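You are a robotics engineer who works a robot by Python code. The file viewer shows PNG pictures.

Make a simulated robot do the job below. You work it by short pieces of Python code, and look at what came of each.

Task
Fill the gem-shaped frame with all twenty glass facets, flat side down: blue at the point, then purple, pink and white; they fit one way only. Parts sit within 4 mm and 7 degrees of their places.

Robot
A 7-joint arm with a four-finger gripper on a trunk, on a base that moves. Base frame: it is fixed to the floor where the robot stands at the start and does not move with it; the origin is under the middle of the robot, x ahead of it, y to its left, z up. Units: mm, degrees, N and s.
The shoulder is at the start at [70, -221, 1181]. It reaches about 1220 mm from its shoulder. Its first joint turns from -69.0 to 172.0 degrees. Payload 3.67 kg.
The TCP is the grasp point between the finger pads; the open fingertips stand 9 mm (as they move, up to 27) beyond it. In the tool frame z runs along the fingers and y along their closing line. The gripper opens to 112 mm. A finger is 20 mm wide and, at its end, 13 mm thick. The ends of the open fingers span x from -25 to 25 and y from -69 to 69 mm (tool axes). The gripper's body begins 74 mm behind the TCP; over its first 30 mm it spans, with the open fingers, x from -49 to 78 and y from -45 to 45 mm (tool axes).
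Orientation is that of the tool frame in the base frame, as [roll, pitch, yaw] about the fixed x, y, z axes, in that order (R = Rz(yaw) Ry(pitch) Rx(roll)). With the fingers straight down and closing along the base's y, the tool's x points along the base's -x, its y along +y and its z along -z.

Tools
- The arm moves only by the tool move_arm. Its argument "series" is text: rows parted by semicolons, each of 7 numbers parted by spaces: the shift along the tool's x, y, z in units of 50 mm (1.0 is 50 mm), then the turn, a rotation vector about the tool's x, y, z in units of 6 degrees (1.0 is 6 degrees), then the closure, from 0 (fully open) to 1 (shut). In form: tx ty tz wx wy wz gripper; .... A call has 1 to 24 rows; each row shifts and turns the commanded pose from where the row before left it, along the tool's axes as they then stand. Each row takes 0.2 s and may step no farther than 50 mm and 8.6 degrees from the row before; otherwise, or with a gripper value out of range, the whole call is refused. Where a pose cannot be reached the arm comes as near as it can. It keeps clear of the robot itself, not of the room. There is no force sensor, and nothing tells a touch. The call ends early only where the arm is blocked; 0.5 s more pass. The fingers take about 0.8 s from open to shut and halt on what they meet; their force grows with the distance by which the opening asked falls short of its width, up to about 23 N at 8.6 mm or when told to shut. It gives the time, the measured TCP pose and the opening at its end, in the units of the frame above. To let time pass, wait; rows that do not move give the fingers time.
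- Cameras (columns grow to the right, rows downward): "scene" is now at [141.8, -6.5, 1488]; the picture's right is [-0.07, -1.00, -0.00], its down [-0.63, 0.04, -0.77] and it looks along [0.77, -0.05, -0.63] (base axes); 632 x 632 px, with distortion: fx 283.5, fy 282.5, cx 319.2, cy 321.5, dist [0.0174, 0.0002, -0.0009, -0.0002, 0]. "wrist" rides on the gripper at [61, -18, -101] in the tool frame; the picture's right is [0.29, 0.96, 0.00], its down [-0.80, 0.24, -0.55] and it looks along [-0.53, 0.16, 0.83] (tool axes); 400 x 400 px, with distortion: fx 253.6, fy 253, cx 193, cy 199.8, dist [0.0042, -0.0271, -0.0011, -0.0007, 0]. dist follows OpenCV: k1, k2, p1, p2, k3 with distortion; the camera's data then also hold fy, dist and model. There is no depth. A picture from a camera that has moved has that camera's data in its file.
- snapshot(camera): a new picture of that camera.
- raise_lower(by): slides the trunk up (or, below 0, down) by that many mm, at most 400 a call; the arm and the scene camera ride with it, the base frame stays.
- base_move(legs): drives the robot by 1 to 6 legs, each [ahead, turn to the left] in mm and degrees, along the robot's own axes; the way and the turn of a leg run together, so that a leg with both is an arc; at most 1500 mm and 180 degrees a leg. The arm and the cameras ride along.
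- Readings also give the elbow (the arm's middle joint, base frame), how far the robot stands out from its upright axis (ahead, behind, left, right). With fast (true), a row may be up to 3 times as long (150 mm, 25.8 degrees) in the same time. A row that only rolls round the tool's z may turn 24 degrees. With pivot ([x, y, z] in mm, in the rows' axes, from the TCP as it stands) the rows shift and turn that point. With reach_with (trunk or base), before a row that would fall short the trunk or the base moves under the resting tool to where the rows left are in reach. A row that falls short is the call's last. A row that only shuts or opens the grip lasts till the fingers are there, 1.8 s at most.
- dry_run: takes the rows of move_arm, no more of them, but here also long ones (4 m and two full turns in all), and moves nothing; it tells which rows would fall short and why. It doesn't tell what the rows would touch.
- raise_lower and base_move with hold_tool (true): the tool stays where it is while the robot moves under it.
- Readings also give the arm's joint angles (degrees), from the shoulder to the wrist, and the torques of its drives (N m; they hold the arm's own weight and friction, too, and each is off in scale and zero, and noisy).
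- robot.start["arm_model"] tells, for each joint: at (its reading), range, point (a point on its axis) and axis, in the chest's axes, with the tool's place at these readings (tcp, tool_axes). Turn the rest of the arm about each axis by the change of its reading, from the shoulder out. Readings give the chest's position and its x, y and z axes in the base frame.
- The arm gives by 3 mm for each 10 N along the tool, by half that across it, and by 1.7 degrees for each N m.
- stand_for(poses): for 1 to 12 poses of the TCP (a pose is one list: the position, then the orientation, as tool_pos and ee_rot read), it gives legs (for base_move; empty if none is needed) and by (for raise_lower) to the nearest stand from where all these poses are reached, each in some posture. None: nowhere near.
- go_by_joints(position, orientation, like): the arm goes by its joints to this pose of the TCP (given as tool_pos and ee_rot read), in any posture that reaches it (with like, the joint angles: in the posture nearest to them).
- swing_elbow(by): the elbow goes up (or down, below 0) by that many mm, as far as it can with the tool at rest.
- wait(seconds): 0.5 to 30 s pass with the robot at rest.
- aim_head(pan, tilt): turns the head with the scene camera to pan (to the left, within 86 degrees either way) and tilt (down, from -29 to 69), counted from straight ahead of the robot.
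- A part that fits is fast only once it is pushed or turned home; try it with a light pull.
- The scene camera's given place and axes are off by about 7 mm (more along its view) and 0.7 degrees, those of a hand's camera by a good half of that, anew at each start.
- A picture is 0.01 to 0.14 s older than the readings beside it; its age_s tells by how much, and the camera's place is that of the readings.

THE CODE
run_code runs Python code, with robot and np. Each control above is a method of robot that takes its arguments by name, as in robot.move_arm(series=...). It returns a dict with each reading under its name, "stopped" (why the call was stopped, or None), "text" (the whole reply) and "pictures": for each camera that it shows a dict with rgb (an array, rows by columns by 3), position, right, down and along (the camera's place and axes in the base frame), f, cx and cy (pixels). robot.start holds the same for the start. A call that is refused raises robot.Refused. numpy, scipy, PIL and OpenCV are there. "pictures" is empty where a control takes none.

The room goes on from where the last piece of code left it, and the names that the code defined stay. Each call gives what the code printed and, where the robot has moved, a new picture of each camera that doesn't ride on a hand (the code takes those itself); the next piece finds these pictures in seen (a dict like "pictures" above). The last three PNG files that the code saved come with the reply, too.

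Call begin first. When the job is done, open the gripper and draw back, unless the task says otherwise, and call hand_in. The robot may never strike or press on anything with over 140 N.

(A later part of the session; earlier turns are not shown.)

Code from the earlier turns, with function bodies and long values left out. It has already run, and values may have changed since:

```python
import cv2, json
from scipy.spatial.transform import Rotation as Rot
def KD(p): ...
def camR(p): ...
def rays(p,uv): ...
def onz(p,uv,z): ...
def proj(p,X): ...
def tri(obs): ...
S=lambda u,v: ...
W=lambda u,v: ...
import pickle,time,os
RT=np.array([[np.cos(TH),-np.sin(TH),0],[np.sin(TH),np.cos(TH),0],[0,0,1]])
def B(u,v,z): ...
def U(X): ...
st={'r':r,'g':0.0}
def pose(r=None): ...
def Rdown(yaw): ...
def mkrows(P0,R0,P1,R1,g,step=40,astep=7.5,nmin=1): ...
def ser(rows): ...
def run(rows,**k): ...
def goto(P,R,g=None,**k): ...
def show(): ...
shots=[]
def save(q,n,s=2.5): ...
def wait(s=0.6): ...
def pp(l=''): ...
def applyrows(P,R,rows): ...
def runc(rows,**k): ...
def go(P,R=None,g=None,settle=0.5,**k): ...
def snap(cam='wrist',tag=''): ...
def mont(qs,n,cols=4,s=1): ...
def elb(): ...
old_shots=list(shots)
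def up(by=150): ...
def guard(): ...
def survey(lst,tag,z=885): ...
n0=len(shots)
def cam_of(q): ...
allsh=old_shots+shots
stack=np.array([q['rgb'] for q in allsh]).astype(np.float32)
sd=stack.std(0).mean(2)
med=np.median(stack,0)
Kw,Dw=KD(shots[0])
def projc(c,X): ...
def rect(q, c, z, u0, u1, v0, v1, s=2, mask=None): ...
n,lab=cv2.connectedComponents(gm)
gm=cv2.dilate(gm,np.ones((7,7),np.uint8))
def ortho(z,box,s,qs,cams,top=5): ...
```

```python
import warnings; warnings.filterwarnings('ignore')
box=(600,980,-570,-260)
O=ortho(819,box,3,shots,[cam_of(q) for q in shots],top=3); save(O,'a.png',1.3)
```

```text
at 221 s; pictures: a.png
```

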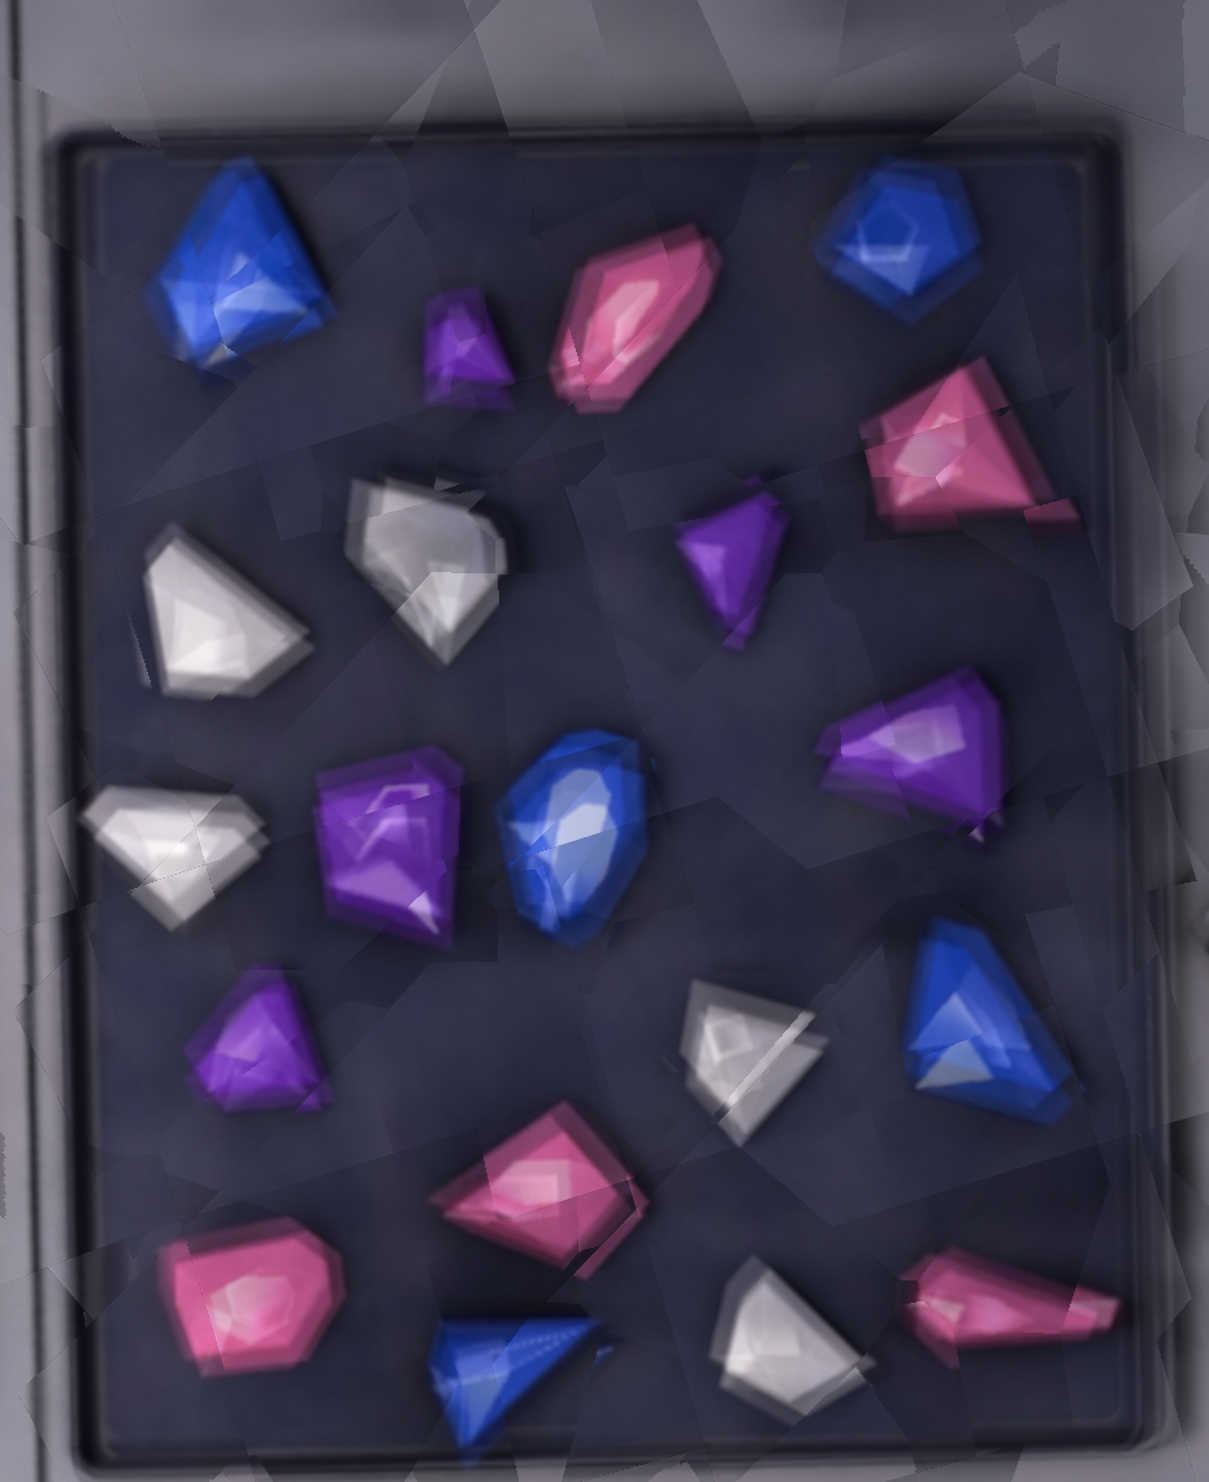

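```python
from scipy.optimize import least_squares
from scipy import ndimage as ndi, sparse
ini=dict(B1=(240,280),V1=(465,350),P1=(635,320),B2=(900,240),P2=(955,455),W1=(425,560),V2=(735,560),W2=(215,625),V3=(925,750),B3=(575,835),V4=(390,845),W3=(180,845),V5=(262,1045),W4=(745,1055),B4=(980,1025),P3=(550,1190),P4=(252,1300),B5=(495,1365),W5=(780,1345),P5=(1000,1305))
names=sorted(ini); cen={k:np.array([980-y/3.9,-260-x/3.9,821]) for k,(x,y) in ini.items()}
def fg(q):
    a=q['rgb'].astype(np.float32); mx=a.max(2); mn=a.min(2)
    return ((mx-mn>48)|(mx>118))
obs=[]
for i,q in enumerate(allsh):
    m=fg(q); n,lab,stt,ct=cv2.connectedComponentsWithStats(m.astype(np.uint8))
    c=cam_of(q)
    for k in names:
        uv=projc(c,cen[k][None])[0]
        if not(5<uv[0]<395 and 5<uv[1]<395): continue
        d=cen[k]-c[0]
        if np.hypot(d[0],d[1])/-d[2]>1.0: continue
        l=lab[int(uv[1]),int(uv[0])]
        if l==0: continue
        mm=lab==l; x,y,w_,h_,A=stt[l]
        if x<=1 or y<=1 or x+w_>=399 or (mm&(gm>0)).any() or A>6000 or A<250: continue
        yy,xx=np.nonzero(mm)
        X=U(onz(q,np.c_[xx,yy],820)); wgt=np.linalg.norm(X-c[0],axis=1)**3*((X-c[0])@c[1][:,2]/np.linalg.norm(X-c[0],axis=1))**3
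        Xm=(X*wgt[:,None]).sum(0)/wgt.sum()
        obs.append((i,names.index(k),projc(c,Xm[None])[0]))
print(len(obs))
nO=len(old_shots)
# prior pose of the tool for each view: mean of the TCP reading and that implied by the camera's reading
tc0=np.mean([q['tool'][1].T@(q['position']-q['tool'][0]) for q in allsh],0)
Rc0=Rot.from_matrix([q['tool'][1].T@camR(q) for q in allsh]).mean().as_matrix()
print(tc0,Rc0)
def toolprior(q):
    Rt=Rot.from_matrix([q['tool'][1],camR(q)@Rc0.T]).mean().as_matrix()
    Pt=(q['tool'][0]+q['position']-Rt@tc0)/2
    return U(Pt),RT.T@Rt
TP=[toolprior(q) for q in allsh]; NV=len(allsh)
def mkcam(tp,he,d):
    Pt=tp[0]+d[:3]; Rt=Rot.from_rotvec(np.radians(d[3:6])).as_matrix()@tp[1]
    return Pt+Rt@(tc0+he[:3]), Rt@Rot.from_rotvec(np.radians(he[3:6])).as_matrix()@Rc0
oi=np.array([o[0] for o in obs]);ok_=np.array([o[1] for o in obs]);ouv=np.array([o[2] for o in obs])
def res(x):
    he=x[:6];pts=x[6:66].reshape(20,3);d=x[66:].reshape(NV,3)
    r=np.zeros((len(obs),2))
    for i in range(NV):
        s=oi==i
        if s.any(): r[s]=projc(mkcam(TP[i],he,np.r_[d[i],0,0,0]),pts[ok_[s]])-ouv[s]
    return np.r_[r.ravel()/1.0,d.ravel()/1.0,he[:3]/5,he[3:]/0.5]
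x0=np.r_[np.zeros(6),np.array([cen[k] for k in names]).ravel(),np.zeros(NV*3)]
sol=least_squares(res,x0,loss='soft_l1',max_nfev=15)
x=sol.x; print(x[:6].round(2),np.sqrt(np.mean(sol.fun[:2*len(obs)]**2)),x[66:].reshape(NV,3).std(0),x[66:].reshape(NV,3)[:nO].mean(0))
print(x[6:66].reshape(20,3).round(1))
he=x[:6].copy(); dv=np.c_[x[66:].reshape(NV,3),np.zeros((NV,3))]
cams=[mkcam(TP[i],he,dv[i]) for i in range(NV)]
O=ortho(820,box,3,allsh,cams,top=4); save(O,'a.png',1.3)
```

```text
251
[  61.46585781  -18.43704769 -101.02875982] [[ 0.28848334 -0.79723408 -0.53027841]
 [ 0.9574849   0.24009851  0.15992302]
 [-0.00017703 -0.5538687   0.83260401]]
[ 3.84 -0.18 -4.12 -0.23  0.08  0.06] 0.3319477660966731 [0.36252952 0.35123882 0.26262707] [-0.02725152 -0.02436727 -0.04040971]
[[ 909.2 -319.5  820.6]
 [ 919.4 -492.4  820.4]
 [ 766.7 -407.9  820.6]
 [ 716.1 -511.2  820.5]
 [ 627.1 -387.4  820.3]
 [ 899.3 -421.1  820.8]
 [ 862.4 -505.6  820.4]
 [ 673.8 -399.9  820.3]
 [ 648.  -323.4  820.8]
 [ 644.  -515.3  820.3]
 [ 888.9 -378.1  820.3]
 [ 838.  -446.1  820.8]
 [ 785.7 -497.7  820.7]
 [ 763.9 -360.1  820.7]
 [ 710.6 -324.3  820.7]
 [ 838.5 -370.4  821.7]
 [ 820.  -312.4  821.3]
 [ 763.3 -302.4  821.3]
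 [ 709.3 -448.7  821.3]
 [ 634.2 -459.4  821.2]]
at 221 s; pictures: a.png
```

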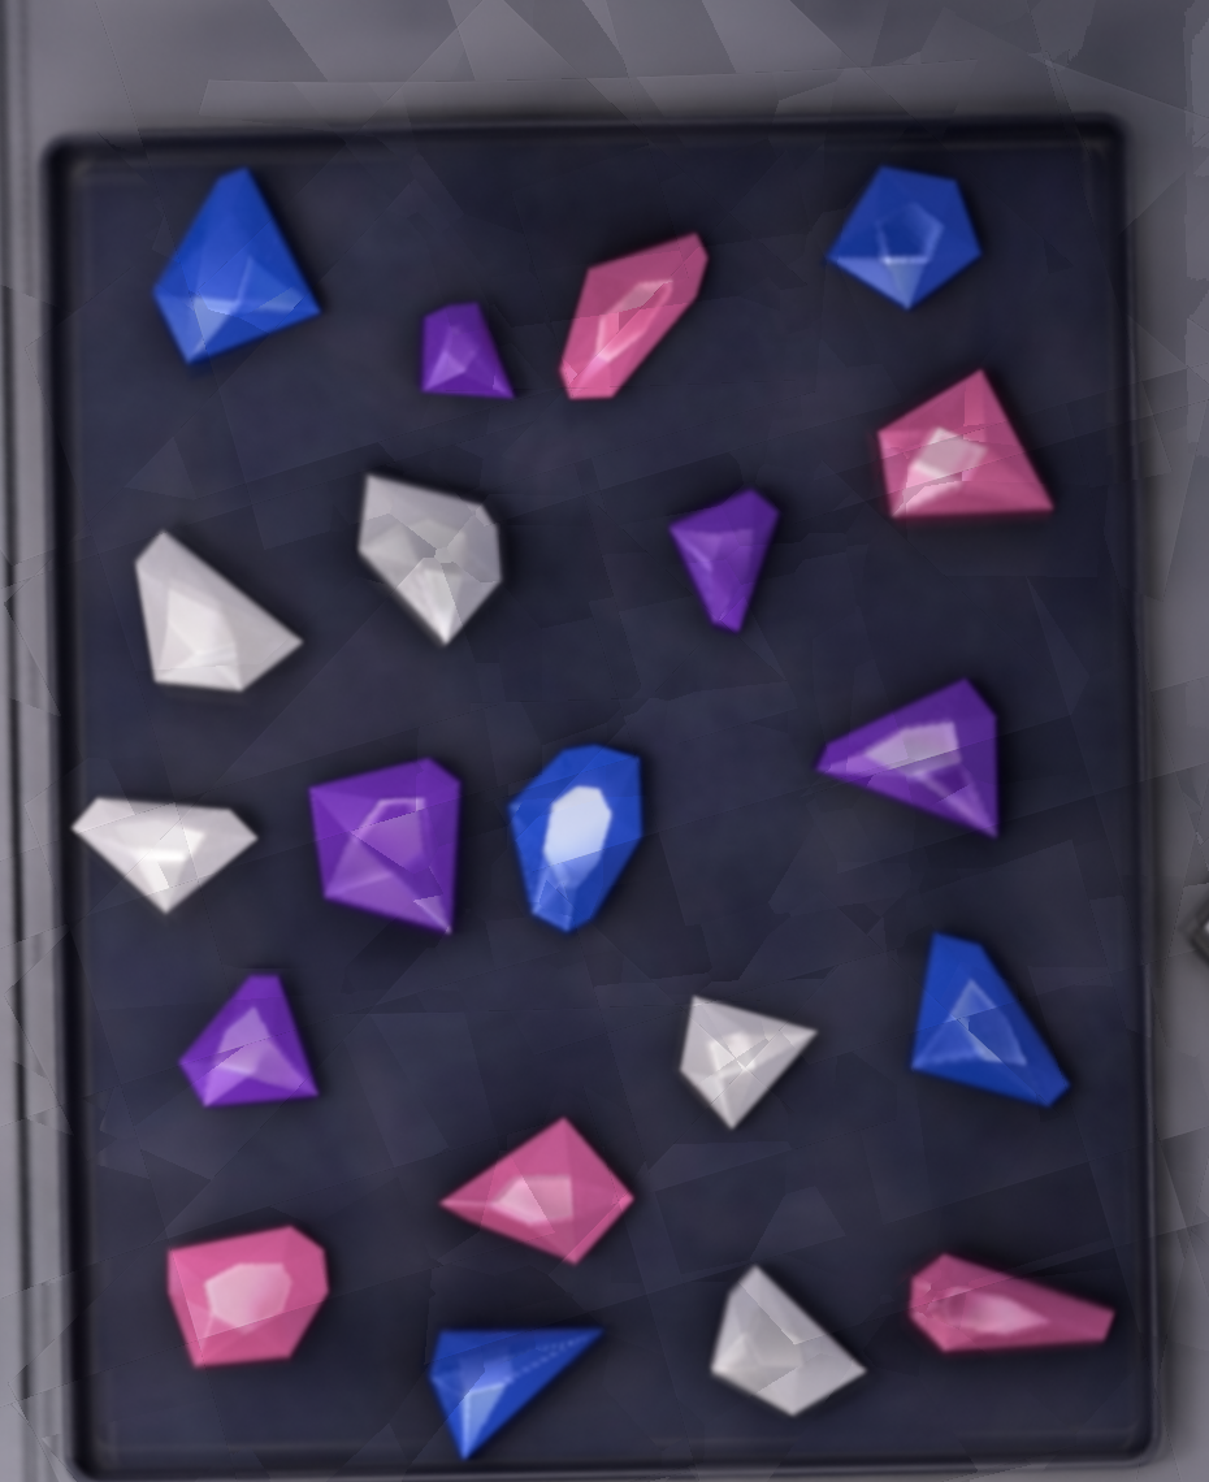

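```python
def Rtilt(yaw,pitch=0,roll=0):
    return Rdown(yaw)@Rot.from_euler('yx',[pitch,roll],degrees=True).as_matrix()
go(B(750,-450,950),Rdown(0)); guard()
n0=len(shots)
for yaw,pi,ro,u,v,z in [(0,30,0,700,-420,900),(0,30,0,830,-420,900),(0,-25,0,720,-420,880),(0,-25,0,800,-400,880),(0,0,25,780,-430,910),(0,0,-25,780,-430,910),(-90,30,0,780,-430,900),(-90,-25,0,780,-400,880),(-90,-25,0,700,-420,880)]:
    e=go(B(u,v,z),Rtilt(yaw,pi,ro),settle=0.9); q=snap(tag='tilt'); print(e.round(2),elb(),q['j']); guard()
go(B(750,-450,950),Rdown(0))
mont(shots[n0:],'a.png',cols=3,s=1.3)
```

```text
[ 0.72  0.05 -0.9  -0.35  0.1   0.2 ] [ 632. -227. 1500.] [132.0, -12.5, -20.1, 115.6, 21.1, -52.8, -29.9]
[ 1.4   0.83 -0.9  -0.35  0.1   0.2 ] [ 667. -243. 1446.] [125.1, -11.0, -20.9, 95.9, 19.2, -64.8, -24.4]
[-0.94 -1.12  0.    0.09  0.3   0.34] [ 536. -546. 1537.] [143.6, 24.9, -2.9, 139.0, 21.8, 24.0, -44.5]
[-1.49 -0.72 -1.1  -0.    0.    0.2 ] [ 572. -485. 1535.] [139.8, 18.1, 0.5, 129.7, 26.1, 17.4, -42.3]
[-1.62  0.63  0.1  -0.    0.1   0.2 ] [ 589. -439. 1543.] [139.1, 13.0, 7.7, 121.5, 108.5, 42.5, -118.9]
[-0.55 -0.12  1.   -0.1   0.1   0.1 ] [ 448. -752. 1370.] [137.1, 57.1, 20.4, 116.3, 130.2, 43.4, -158.9]
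[-1.31 -0.83 -0.7  -0.2  -0.    0.1 ] [ 459. -741. 1390.] [138.1, 54.5, 14.9, 115.4, 142.5, 38.7, -80.8]
[-1.11 -0.54 -0.   -0.1   0.18  0.12] [ 615. -242. 1525.] [136.5, -9.9, -3.6, 120.8, 137.3, 22.9, -46.3]
[-2.57 -2.19  1.6  -0.1   0.09  0.06] [ 590. -211. 1538.] [138.7, -13.2, -7.1, 131.5, 129.5, 13.6, -38.0]
at 257 s; pictures: scene, a.png
```

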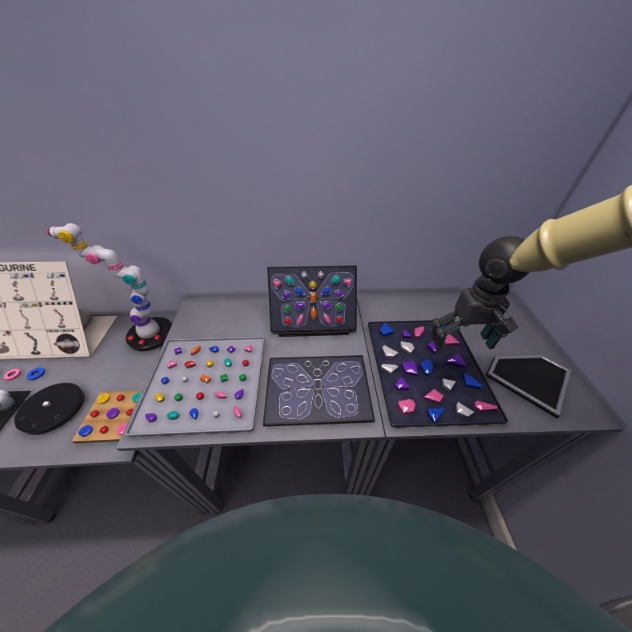

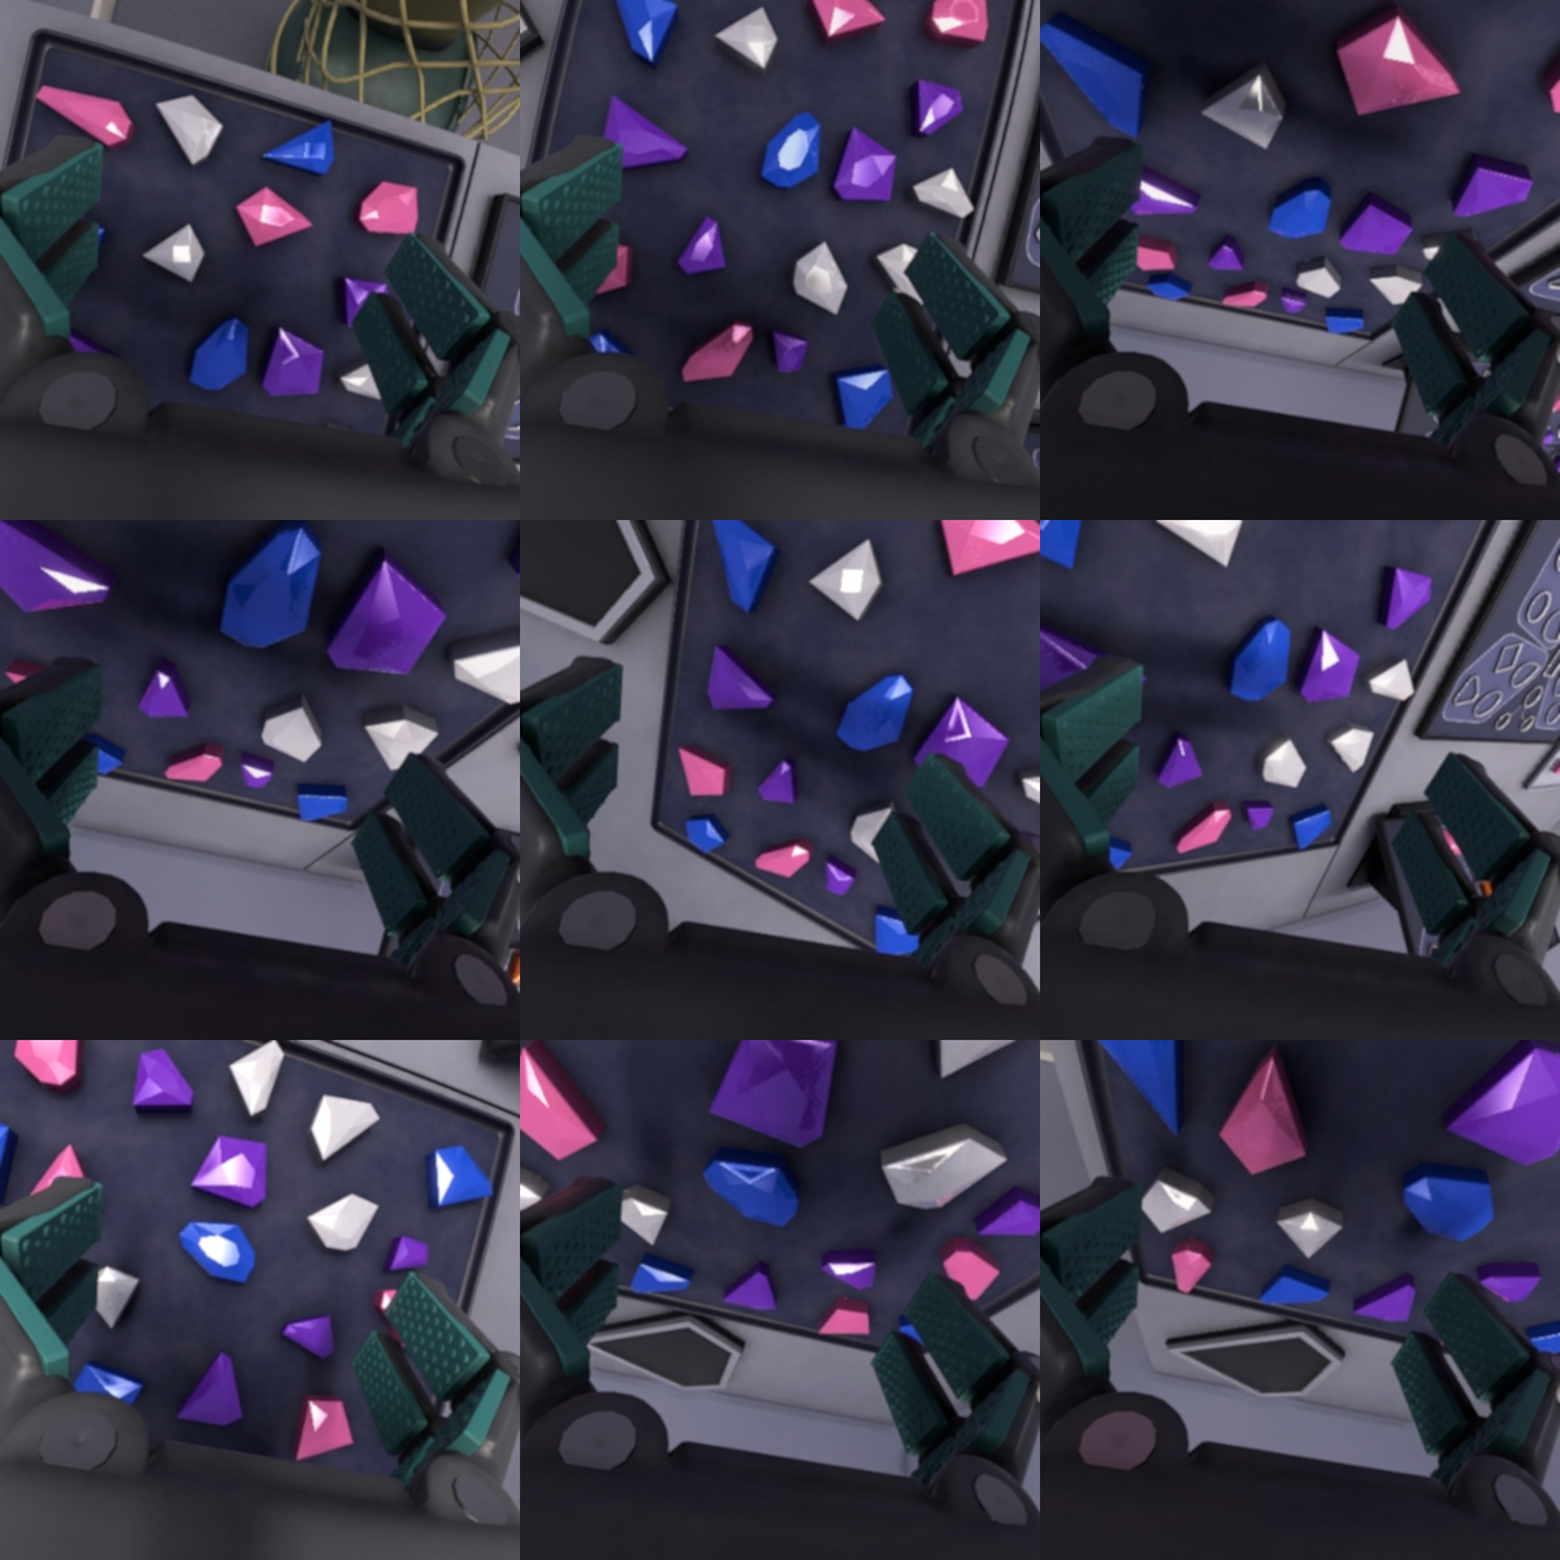

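```python
print(st['r']['joint angles'],elb(),st['r']['stands out'])
up(); print(st['r']['joint angles'],elb())
go(B(800,-420,1020),Rdown(0)); print(st['r']['joint angles'],elb())
s=seen['scene']
print('table corner',U(onz(s,[(622,429),(507,289)],803)).round(),'baseboard foot',U(onz(s,[(484,503),(503,545)],0)).round())
```

```text
[148.7, 38.6, 8.9, 124.0, 117.1, 43.1, -139.7] [ 469. -645. 1516.] [662.0, 280.0, 300.0, 636.0]
[149.7, 18.2, -4.3, 124.1, 148.8, 26.7, -165.6] [ 505. -489. 1585.]
[152.0, 26.7, 7.8, 118.1, 137.6, 42.8, -152.8] [ 479. -553. 1577.]
table corner [[ 595. -834.  803.]
 [1135. -823.  803.]] baseboard foot [[ 615. -841.    0.]
 [ 469. -854.    0.]]
at 261 s; pictures: scene
```

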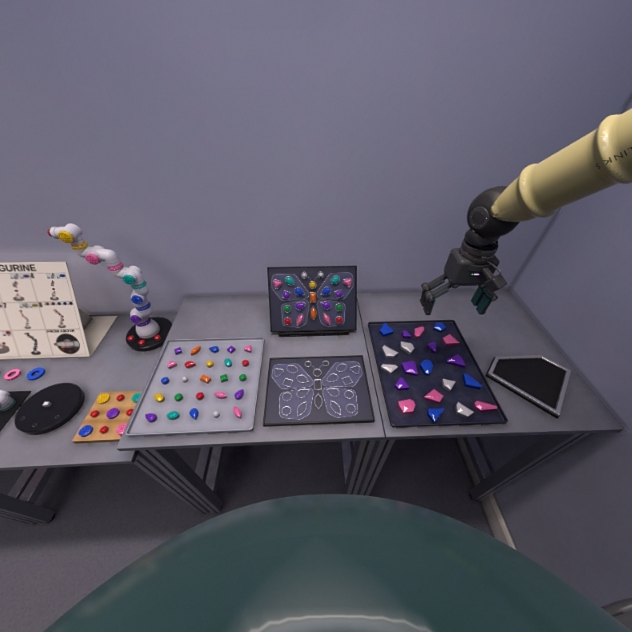

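```python
def eul(R): return Rot.from_matrix(R).as_euler('xyz',degrees=True).round(2).tolist()
go(B(780,-470,1090),Rdown(0)); up()
r=robot.go_by_joints(position=B(780,-470,1090).tolist(),orientation=eul(Rdown(0)),like=[155,10,-10,118,-10,-40,-5]); st['r']=r
st['C']=(B(780,-470,1090),Rdown(0)); print(r['text']); wait(1); pp()
```

```text
t: 268.9
tool_pos: [911.0, -9.6, 1089.8]
ee_rot: [180.0, 0.1, -149.5]
width: 112.3
joint angles: [159.4, 8.0, -11.3, 117.1, -5.1, -41.3, -10.5]
joint torques: [32.61, -7.61, 1.74, -13.23, -0.34, -0.09, -0.09]
elbow: [585.4, -123.4, 1647.7]
trunk travel left (down, up): [-629.0, 211.0]
robot x, y, heading: [192.4, 0.7, 29.9]
stands out: [684.0, 280.0, 300.0, 440.0]
chest position: [190.9, -2.4, 1180.0]
chest axes: [[0.8694, 0.4941, 0.0001], [-0.4941, 0.8694, 0.0003], [0.0001, -0.0003, 1.0]]
head pan, tilt: [-0.1, 45.1]
 269.9 [ 779.5 -470.8 1089.3] yaw -0.00 tilt [0. 0.] w 112.3
at 270 s; pictures: scene
```

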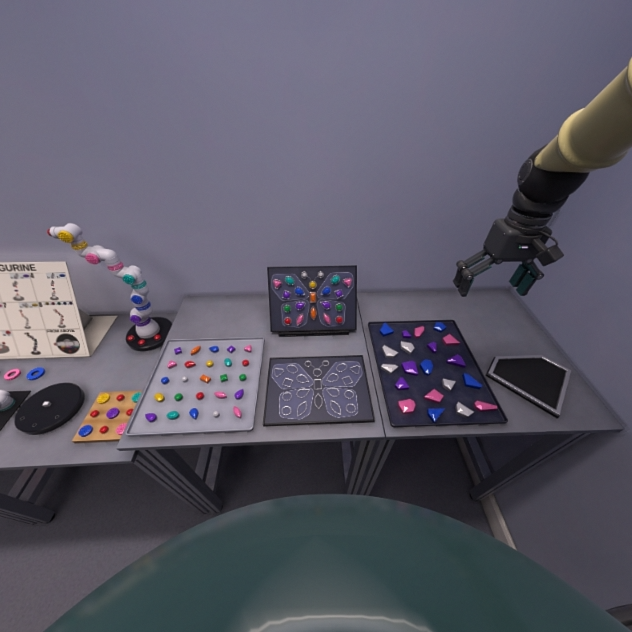

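```python
r=robot.raise_lower(by=-140); st['r']=r; st['C']=(B(780,-470,950),Rdown(0)); wait(1); pp()
px=dict(B1=[(247,166),(321,314),(189,365),(153,291),(222,177)],
V1=[(478,301),(515,398),(421,393),(424,315),(445,304)],
P1=[(696,233),(709,257),(698,296),(612,397),(568,399),(560,368),(588,269)],
B2=[(882,164),(957,179),(981,254),(908,310),(826,259)],
P2=[(982,369),(1054,511),(892,518),(878,433)],
W1=[(368,473),(481,503),(499,527),(501,580),(446,646),(358,549)],
V2=[(751,488),(779,511),(738,633),(713,626),(669,526)],
W2=[(163,530),(304,642),(241,691),(155,682),(136,562)],
V3=[(966,679),(996,714),(997,839),(816,769),(828,745)],
B3=[(565,749),(598,744),(640,758),(641,833),(592,920),(567,934),(532,913),(509,806)],
V4=[(428,757),(460,780),(452,935),(325,896),(309,788)],
W3=[(96,797),(232,809),(258,838),(166,913),(72,828)],
V5=[(250,974),(279,975),(319,1095),(205,1107),(179,1061)],
W4=[(693,996),(818,1031),(732,1130),(680,1071)],
B4=[(934,933),(980,944),(1070,1084),(1050,1107),(910,1068)],
P3=[(564,1117),(635,1198),(575,1264),(440,1203)],
P4=[(168,1250),(292,1225),(324,1249),(328,1292),(291,1357),(195,1367),(168,1297)],
B5=[(440,1330),(606,1328),(464,1462),(429,1376)],
W5=[(755,1264),(867,1371),(793,1416),(710,1369),(731,1295)],
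P5=[(943,1254),(1115,1313),(1105,1340),(945,1352),(910,1315),(912,1277)])
def area(P): return 0.5*np.sum(P[:,0]*np.roll(P[:,1],-1)-P[:,1]*np.roll(P[:,0],-1))
def centroid(P):
    c=P[:,0]*np.roll(P[:,1],-1)-P[:,1]*np.roll(P[:,0],-1)
    return ((P+np.roll(P,-1,0))*c[:,None]).sum(0)/(3*c.sum())
poly={}
for k,v in px.items():
    P=np.array([(980-y/3.9,-260-x/3.9) for x,y in v]); poly[k]=P if area(P)>0 else P[::-1].copy()
allsh=old_shots+shots; TP=[toolprior(q) for q in allsh]; NV=len(allsh)
dv=np.r_[dv,np.zeros((NV-len(dv),6))]
cams=[mkcam(TP[i],he,dv[i]) for i in range(NV)]
def overlay(q,c,polys,z,s=4,col=(0,255,0),img=None):
    a=cv2.resize(q['rgb'],None,fx=s,fy=s,interpolation=cv2.INTER_CUBIC) if img is None else img
    for P in polys:
        Pd=np.concatenate([np.linspace(P[i],P[(i+1)%len(P)],6)[:-1] for i in range(len(P))])
        uv=projc(c,np.c_[Pd,np.full(len(Pd),z)])
        if (uv<-500).any(): continue
        cv2.polylines(a,[np.round(((uv+.5)*s-.5)*16).astype(np.int32)],True,col,1,cv2.LINE_AA,4)
    return a
for j,i in enumerate([NV-7,NV-2]):
    a=overlay(allsh[i],cams[i],poly.values(),820); a=overlay(allsh[i],cams[i],poly.values(),811,col=(255,255,0),img=a); save(a[:1200],'ab'[j]+'.png',1)
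```

```text
273.1 [ 779.  -470.3  950.3] yaw -0.00 tilt [0. 0.] w 112.3
at 273 s; pictures: scene, a.png, b.png
```

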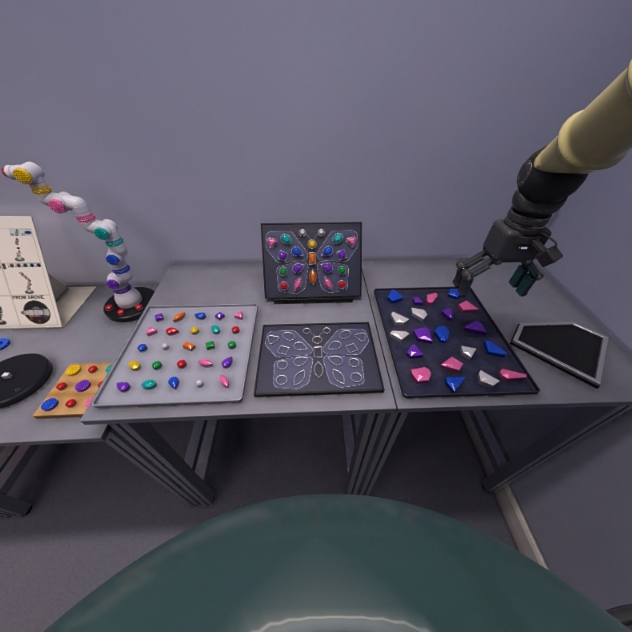

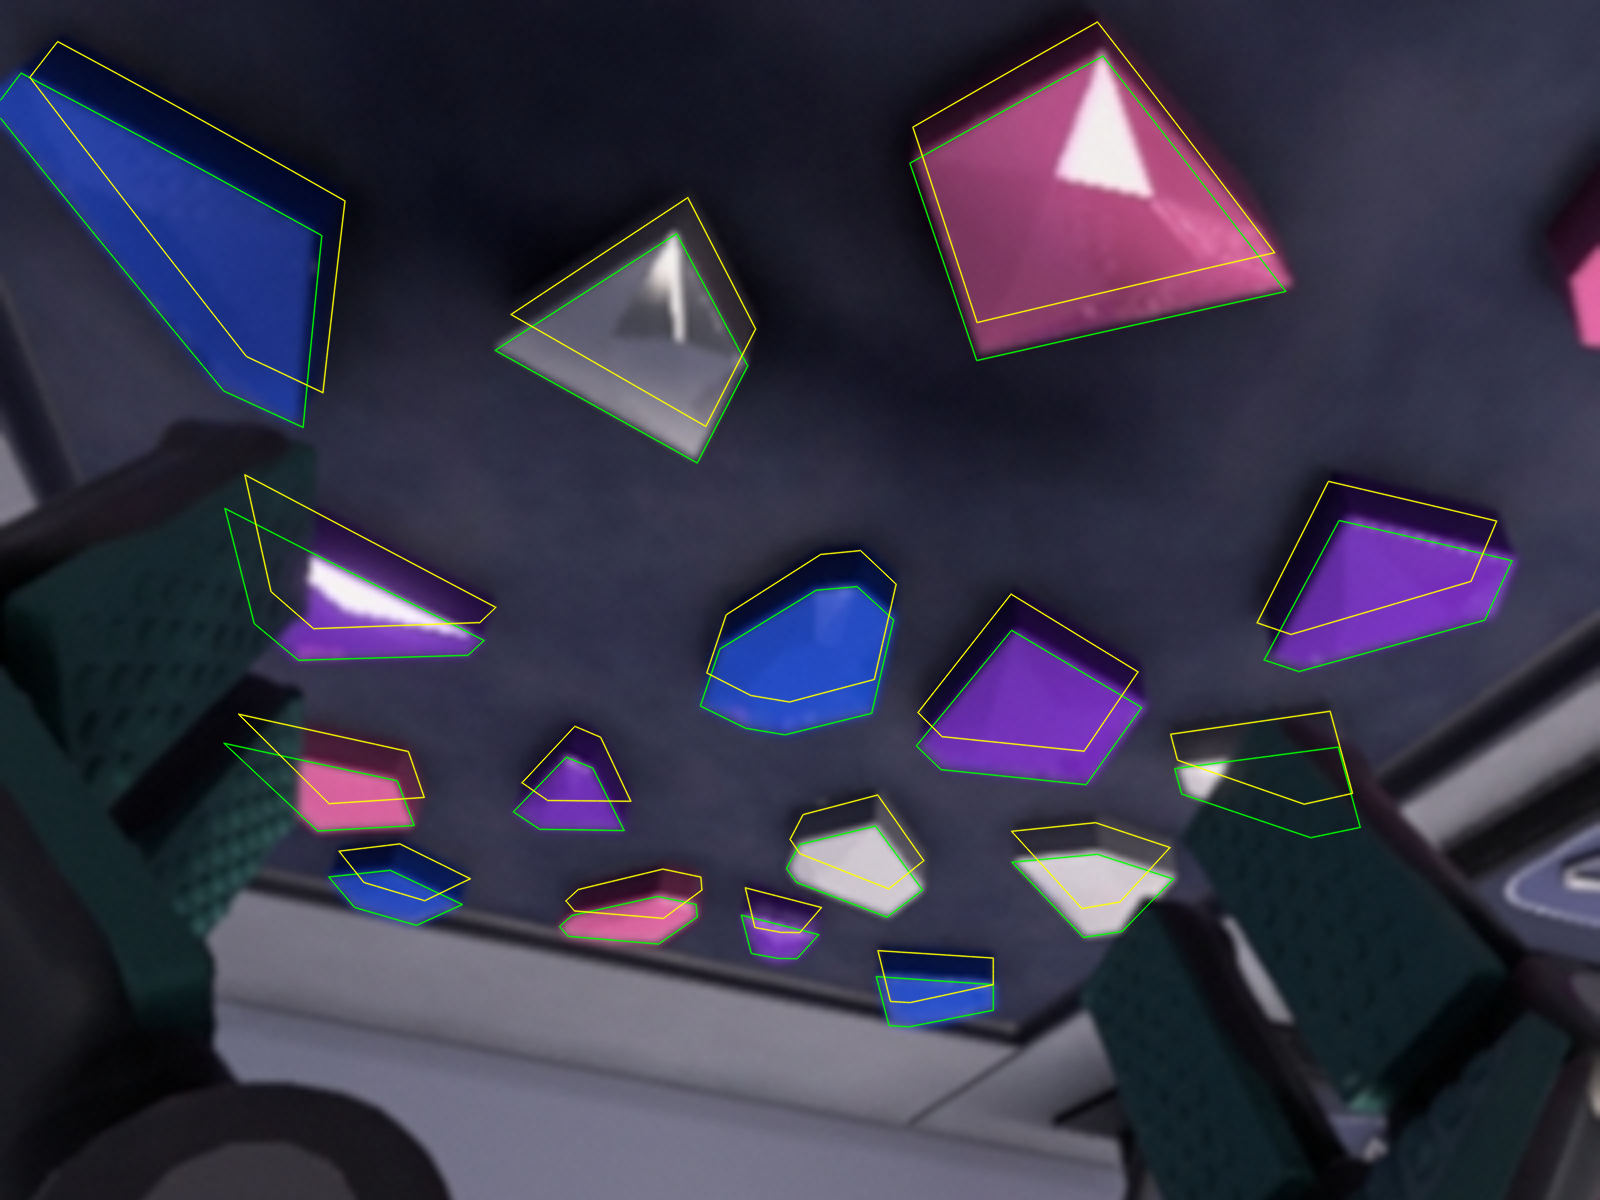

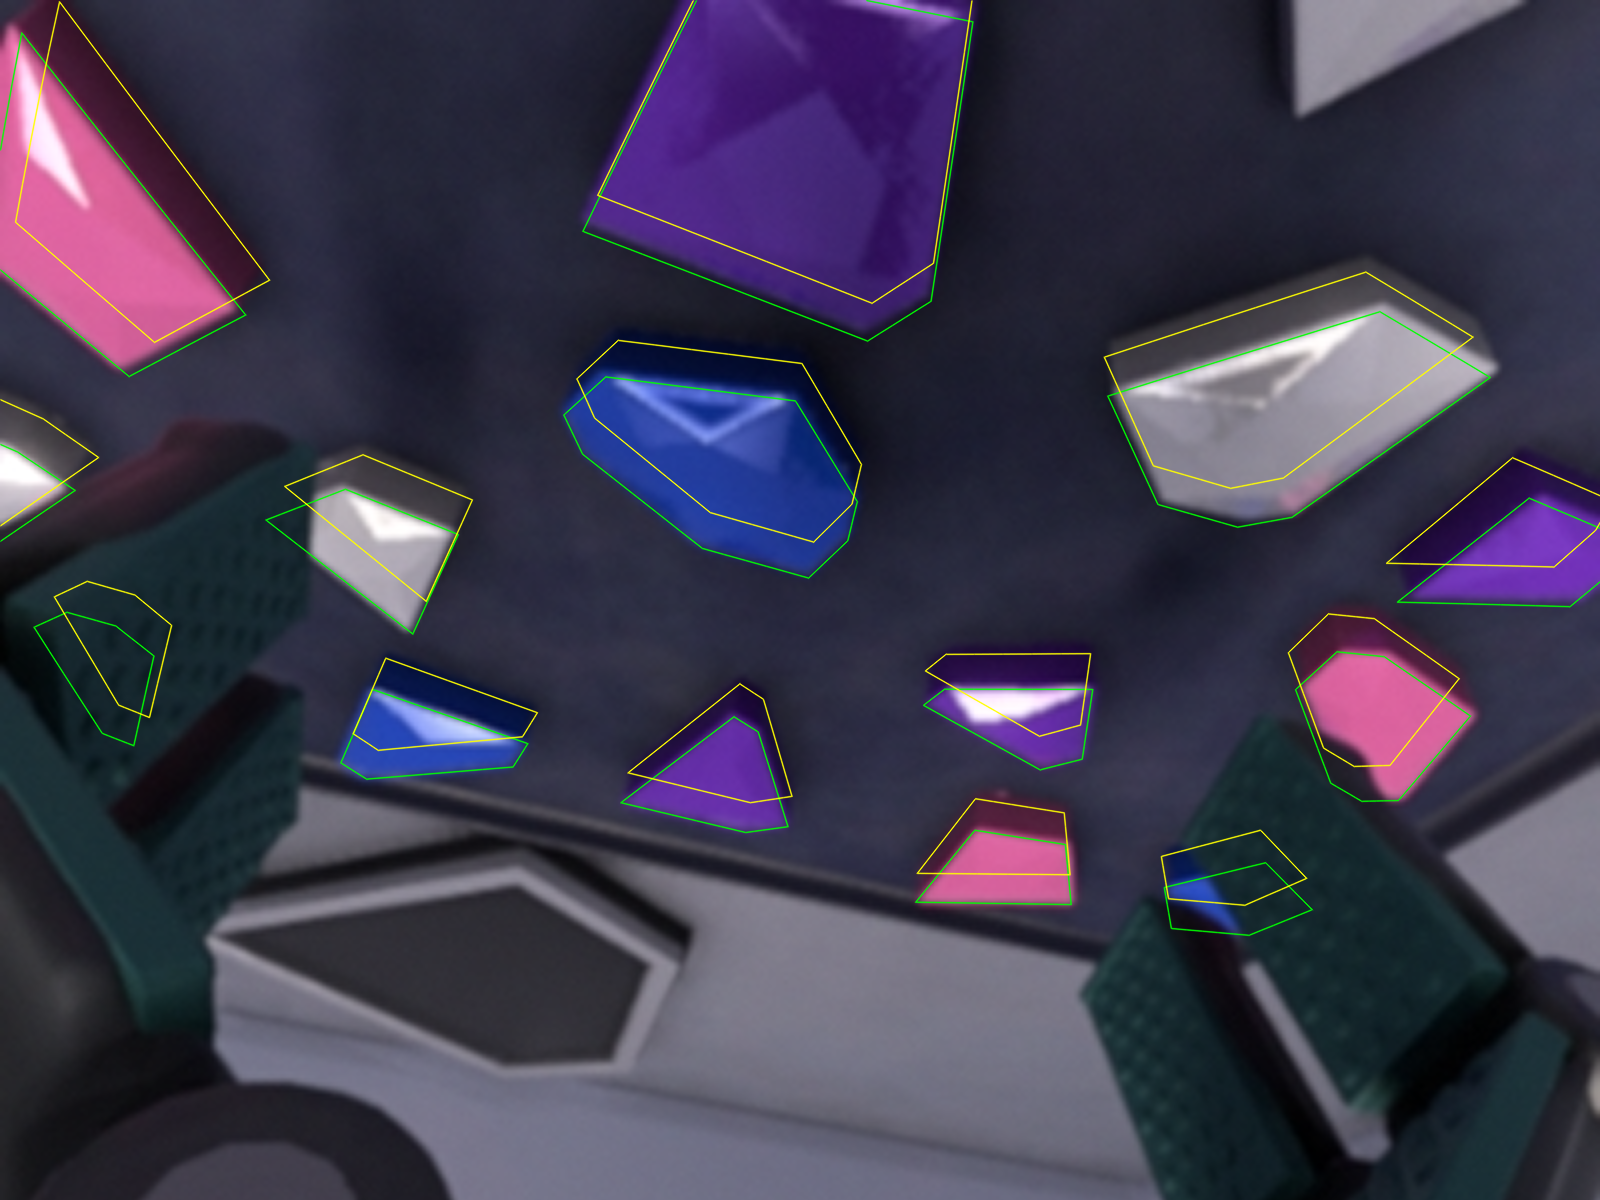

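```python
fi=[i for i,q in enumerate(allsh) if q['tag']=='frame']+[NV-11,NV-10]
for z in (808,812,816):
    acc=[]
    for i in fi:
        im_,ok,X=rect(allsh[i],cams[i],z,600,830,-810,-560,s=1,mask=gm); a_=im_.astype(np.float32).max(2); a_[~ok]=np.nan; acc.append(a_)
    print(z,np.nanmean(np.nanvar(np.array(acc),0)))
fbox=(600,830,-820,-550)
O=ortho(813,fbox,4,[allsh[i] for i in fi],[cams[i] for i in fi],top=4); save(O,'a.png',1)
```

```text
808 664.647
812 512.7619
816 398.51367
at 273 s; pictures: a.png
```

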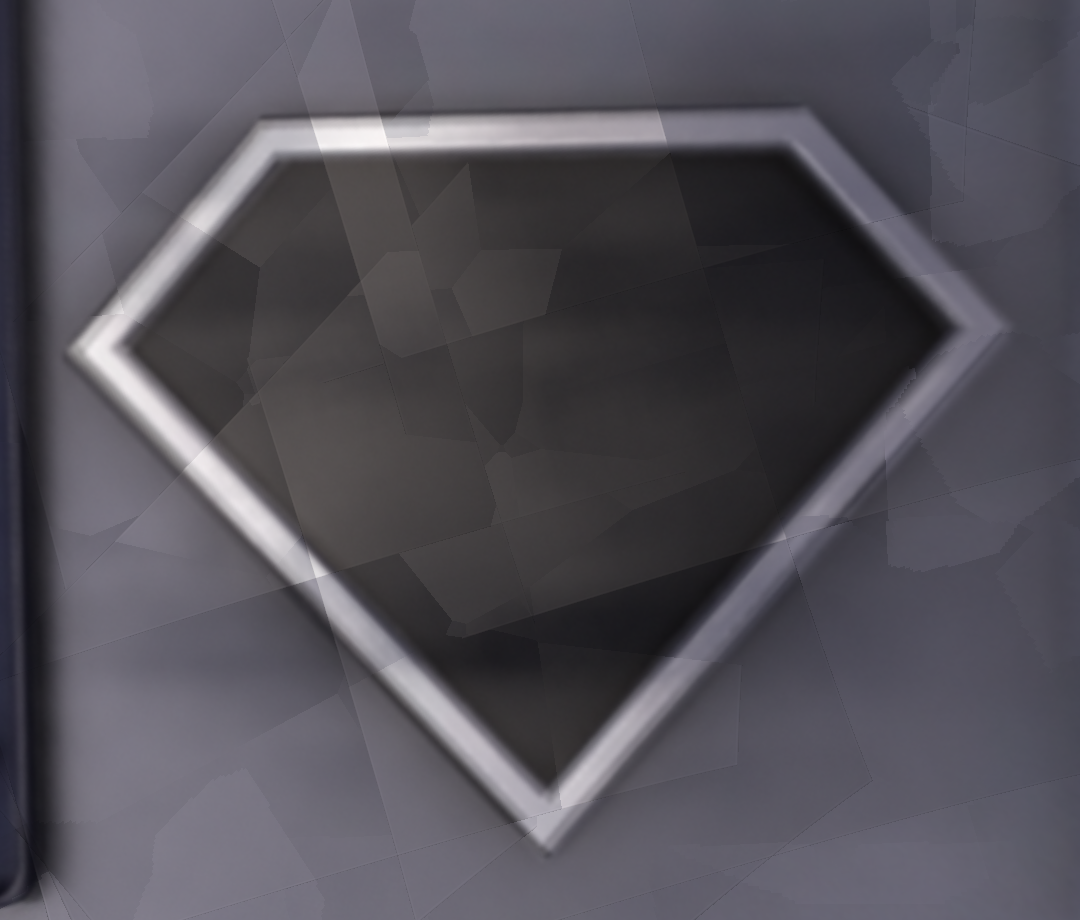

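```python
FI=np.array([(830-y/4,-550-x/4) for x,y in [(280,156),(792,148),(957,326),(549,793),(128,349)]])
if area(FI)<0: FI=FI[::-1].copy()
def to_lines(P):
    e=np.roll(P,-1,0)-P; n=np.c_[e[:,1],-e[:,0]]/np.linalg.norm(e,axis=1)[:,None]
    mid=(P+np.roll(P,-1,0))/2
    return np.arctan2(n[:,1],n[:,0]),mid
def from_lines(ang,mid,off):
    n=np.c_[np.cos(ang),np.sin(ang)]; d=(n*mid).sum(1)+off
    return np.array([np.linalg.solve(np.array([n[i-1],n[i]]),[d[i-1],d[i]]) for i in range(len(n))])
def offset(P,o):
    a,m=to_lines(P); return from_lines(a,m,o)
def lum(q):
    if 'L' not in q:
        a=(q['rgb'].astype(np.float32)/255); q['L']=a.max(2)*0.6+a.mean(2)*0.4
    return q['L']
def undist(uv):
    n=cv2.undistortPoints(np.asarray(uv,float).reshape(-1,1,2),Kw,Dw).reshape(-1,2); return np.c_[n,np.ones(len(n))]
def measure(q,c,P,z,w=3,sign=1,mask=None,maxob=1.3,ming=0.03,L=None):
    """edge points of polygon P at height z; sign=1: inside brighter"""
    mask=gm if mask is None else mask
    L=lum(q) if L is None else L; out=[]
    for e in range(len(P)):
        a,b=P[e],P[(e+1)%len(P)]; ln=np.linalg.norm(b-a); t=(b-a)/ln; n=np.array([t[1],-t[0]])
        ab=projc(c,np.array([np.r_[a,z],np.r_[b,z],np.r_[(a+b)/2,z]]))
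        if (ab<-500).all(): continue
        lp=np.linalg.norm(ab[1]-ab[0]) if (ab>-500).all() else ln*1.5
        if lp<6: continue
        m=min(2.5/lp,0.45); s=np.linspace(m,1-m,max(2,min(60,int(lp/2.5))))
        X=np.c_[a+s[:,None]*(b-a),np.full(len(s),z)]
        uv=projc(c,X); tt=projc(c,X+np.r_[t*.1,0])-uv; nn=(projc(c,X+np.r_[n*.1,0])-uv)*10
        ok=(uv>w+2).all(1)&(uv<397-w).all(1)&(np.linalg.norm(X[:,:2]-c[0][:2],axis=1)<maxob*(c[0][2]-z))
        if not ok.any(): continue
        uv,tt,nn=uv[ok],tt[ok],nn[ok]
        tt/=np.linalg.norm(tt,axis=1)[:,None]; ni=np.c_[tt[:,1],-tt[:,0]]; sc=(ni*nn).sum(1); ni*=np.sign(sc)[:,None]; sc=abs(sc)
        d=np.arange(-w-1.5,w+1.51,.25); pts=uv[:,None]+ni[:,None]*d[None,:,None]
        pr=ndi.map_coordinates(L,[pts[...,1],pts[...,0]],order=1,mode='nearest')
        mk=ndi.map_coordinates(mask,[pts[...,1],pts[...,0]],order=0,mode='nearest').any(1)
        g=-sign*ndi.gaussian_filter1d(pr,2.5,axis=1,order=1,mode='nearest')*4
        gg=g[:,6:-6]; j=gg.argmax(1); r_=np.arange(len(j)); good=(~mk)&(j>0)&(j<gg.shape[1]-1)&(gg[r_,j]>ming)
        j=j+6; y0,y1,y2=g[r_,j-1],g[r_,j],g[r_,j+1]; dd=d[j]+.25*.5*(y0-y2)/np.minimum(y0-2*y1+y2,-1e-9)
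        if good.sum()>=1: out.append((e,undist((uv+ni*dd[:,None])[good]),sc[good],dd[good]))
    return out
def edgeBA(objs,zs,he,dv,w,views):
    # objs: list of [P, zindex, sign]
    E0=np.cumsum([0]+[len(o[0]) for o in objs]); NE=E0[-1]; nz=len(zs)
    ang=np.concatenate([to_lines(o[0])[0] for o in objs]); mid=np.concatenate([to_lines(o[0])[1] for o in objs])
    zi=np.concatenate([[o[1]]*len(o[0]) for o in objs]); sg=np.concatenate([[o[2]]*len(o[0]) for o in objs])
    vi=[];ei=[];ry=[];sc=[]
    for i in views:
        c=mkcam(TP[i],he,dv[i])
        for k,o in enumerate(objs):
            for e,r_,s_,_ in measure(allsh[i],c,o[0],zs[o[1]],w,o[2]):
                vi+=[i]*len(s_); ei+=[E0[k]+e]*len(s_); ry.append(r_); sc.append(s_)
    vi=np.array(vi);ei=np.array(ei);ry=np.concatenate(ry);sc=np.concatenate(sc); N=len(vi)
    o1=7+nz;o2=o1+2*NE
    def f(x):
        h=x[:6];z=x[7:o1];l=x[o1:o2].reshape(NE,2);d=x[o2:].reshape(NV,6)
        cs=[mkcam(TP[i],h,d[i]) for i in range(NV)]; Os=np.array([c[0] for c in cs]);Rs=np.array([c[1] for c in cs])
        D=np.einsum('nij,nj->ni',Rs[vi],ry); X=Os[vi,:2]+D[:,:2]*((z[zi[ei]]-Os[vi,2])/D[:,2])[:,None]
        a=ang[ei]+l[ei,0]/50; r=((X-mid[ei])*np.c_[np.cos(a),np.sin(a)]).sum(1)-l[ei,1]
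        return r*sc-x[6]*sg[ei]
    x=np.r_[he,0,zs,np.zeros(2*NE),dv.ravel()]; nx=len(x)
    pw=np.r_[[1/5]*3,[1/.5]*3,1/.15,[0]*nz,[0.01]*(2*NE),np.tile([1/.5]*3+[1/.05]*3,NV)]
    for it in range(5):
        r0=f(x); rows=[];cols=[];vals=[]
        for grp in range(o1+2+6):
            dx=np.zeros(nx)
            if grp<o1: dx[grp]=1e-3; cc=np.full(N,grp)
            elif grp<o1+2: dx[grp:o2:2]=1e-3; cc=grp+2*ei
            else: dx[o2+grp-o1-2::6]=1e-3; cc=o2+grp-o1-2+6*vi
            rows.append(np.arange(N));cols.append(cc);vals.append((f(x+dx)-r0)/1e-3)
        J=sparse.csr_matrix((np.concatenate(vals),(np.concatenate(rows),np.concatenate(cols))),shape=(N,nx))
        wt=1/(1+(r0/(w*0.2))**2)/0.6**2
        H=(J.T@J.multiply(wt[:,None])).toarray()+np.diag(pw**2+1e-9); x=x-np.linalg.solve(H,J.T@(wt*r0)+pw**2*x)
    r0=f(x); l=x[o1:o2].reshape(NE,2)
    new=[[from_lines(ang[a:b]+l[a:b,0]/50,mid[a:b],l[a:b,1]),o[1],o[2]] for o,a,b in zip(objs,E0[:-1],E0[1:])]
    sd_=np.sqrt(np.diag(np.linalg.inv(H)))
    print('N',N,'mad',np.median(abs(r0)).round(3),'he',x[:6].round(2),sd_[:6].round(2),'bias',x[6].round(2),'z',x[7:o1].round(2),'dv',x[o2:].reshape(NV,6).std(0).round(2))
    return new,x[7:o1],x[:6],x[o2:].reshape(NV,6),(vi,ei,r0,E0)
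objs=[[poly[k],0,1] for k in names]+[[FI,1,-1]]; zs=np.array([820.,817.])
t0=time.time()
for w_ in (5,4,3,2.5):
    objs,zs,he,dv,info=edgeBA(objs,zs,he,dv,w_,range(NV))
print(time.time()-t0)
cams=[mkcam(TP[i],he,dv[i]) for i in range(NV)]
poly={k:o[0] for k,o in zip(names,objs)}; FI=objs[-1][0]
def desc(P):
    e=np.roll(P,-1,0)-P; L=np.linalg.norm(e,axis=1); a=np.degrees(np.arctan2(e[:,1],e[:,0])); ia=180-(a-np.roll(a,1))%360
    return ' '.join('<%.0f> %.1f'%(x,y) for x,y in zip(ia,L))
for k in names: print(k,round(area(poly[k])),desc(poly[k]))
print('frame',area(FI),desc(FI),FI.round(1)); print(sum(area(p_) for p_ in poly.values()))
```

```text
N 34187 mad 0.093 he [ 4.22 -0.22 -0.1  -0.27 -0.05  0.1 ] [0.07 0.07 0.37 0.01 0.01 0.02] bias 0.31 z [817.49 815.06] dv [0.45 0.44 0.43 0.03 0.03 0.04]
N 33708 mad 0.091 he [ 4.23 -0.22 -0.12 -0.27 -0.05  0.1 ] [0.07 0.07 0.37 0.01 0.01 0.02] bias 0.32 z [817.48 815.08] dv [0.45 0.44 0.42 0.03 0.03 0.04]
N 34013 mad 0.089 he [ 4.23 -0.22 -0.14 -0.27 -0.05  0.1 ] [0.07 0.07 0.37 0.01 0.01 0.02] bias 0.32 z [817.46 815.06] dv [0.44 0.44 0.42 0.03 0.03 0.04]
N 34182 mad 0.087 he [ 4.23 -0.22 -0.15 -0.26 -0.05  0.1 ] [0.07 0.07 0.37 0.01 0.01 0.02] bias 0.32 z [817.45 815.05] dv [0.45 0.44 0.42 0.03 0.03 0.04]
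36.484662771224976
B1 1157 <142> 33.9 <123> 19.7 <95> 35.8 <84> 41.1 <95> 7.2
B2 870 <91> 24.5 <111> 23.1 <108> 19.6 <120> 19.0 <110> 27.0
B3 1140 <123> 28.2 <131> 9.9 <121> 7.5 <151> 24.5 <147> 19.7 <109> 11.6 <154> 8.0 <145> 20.0
B4 989 <96> 36.1 <120> 7.5 <101> 42.5 <137> 11.8 <85> 34.8
B5 757 <144> 23.2 <69> 48.6 <42> 41.5 <105> 11.5
P1 876 <125> 26.4 <144> 7.7 <108> 10.3 <132> 33.2 <156> 10.2 <138> 6.6 <97> 28.5
P2 1069 <112> 22.3 <97> 41.1 <65> 40.3 <86> 30.5
P3 923 <56> 38.3 <110> 22.0 <97> 26.8 <97> 39.5
P4 1093 <160> 19.8 <104> 23.9 <126> 19.2 <143> 10.6 <132> 10.1 <133> 31.5 <101> 10.5
P5 813 <131> 9.8 <133> 12.2 <130> 40.8 <115> 7.1 <88> 45.9 <123> 10.2
V1 398 <160> 6.7 <117> 18.6 <93> 23.3 <64> 25.8 <106> 7.1
V2 558 <90> 27.1 <133> 6.5 <90> 32.2 <112> 8.8 <116> 23.0
V3 1054 <139> 6.8 <86> 49.3 <68> 30.5 <143> 12.2 <103> 39.1
V4 1281 <96> 27.9 <114> 33.4 <77> 38.6 <124> 9.8 <129> 31.4
V5 729 <109> 12.8 <116> 28.5 <77> 32.0 <109> 6.8 <129> 28.6
W1 992 <131> 32.8 <83> 21.8 <134> 13.4 <154> 6.9 <137> 30.1 <82> 19.3
W2 981 <131> 30.8 <105> 21.9 <136> 19.8 <77> 45.6 <91> 10.4
W3 761 <91> 32.0 <99> 29.9 <85> 9.8 <139> 33.7 <126> 9.7
W4 624 <128> 19.6 <83> 32.8 <64> 32.5 <85> 18.8
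W5 796 <151> 19.7 <106> 23.9 <120> 21.6 <74> 39.2 <88> 9.9
frame 19454.774188018084 <97> 153.6 <84> 153.3 <97> 61.9 <131> 124.4 <131> 62.4 [[ 742.5 -580.1]
 [ 631.1 -685.9]
 [ 746.9 -786.3]
 [ 792.6 -744.6]
 [ 790.4 -620.2]]
17863.855250027555
at 273 s; pictures: none, as the robot has not moved
```

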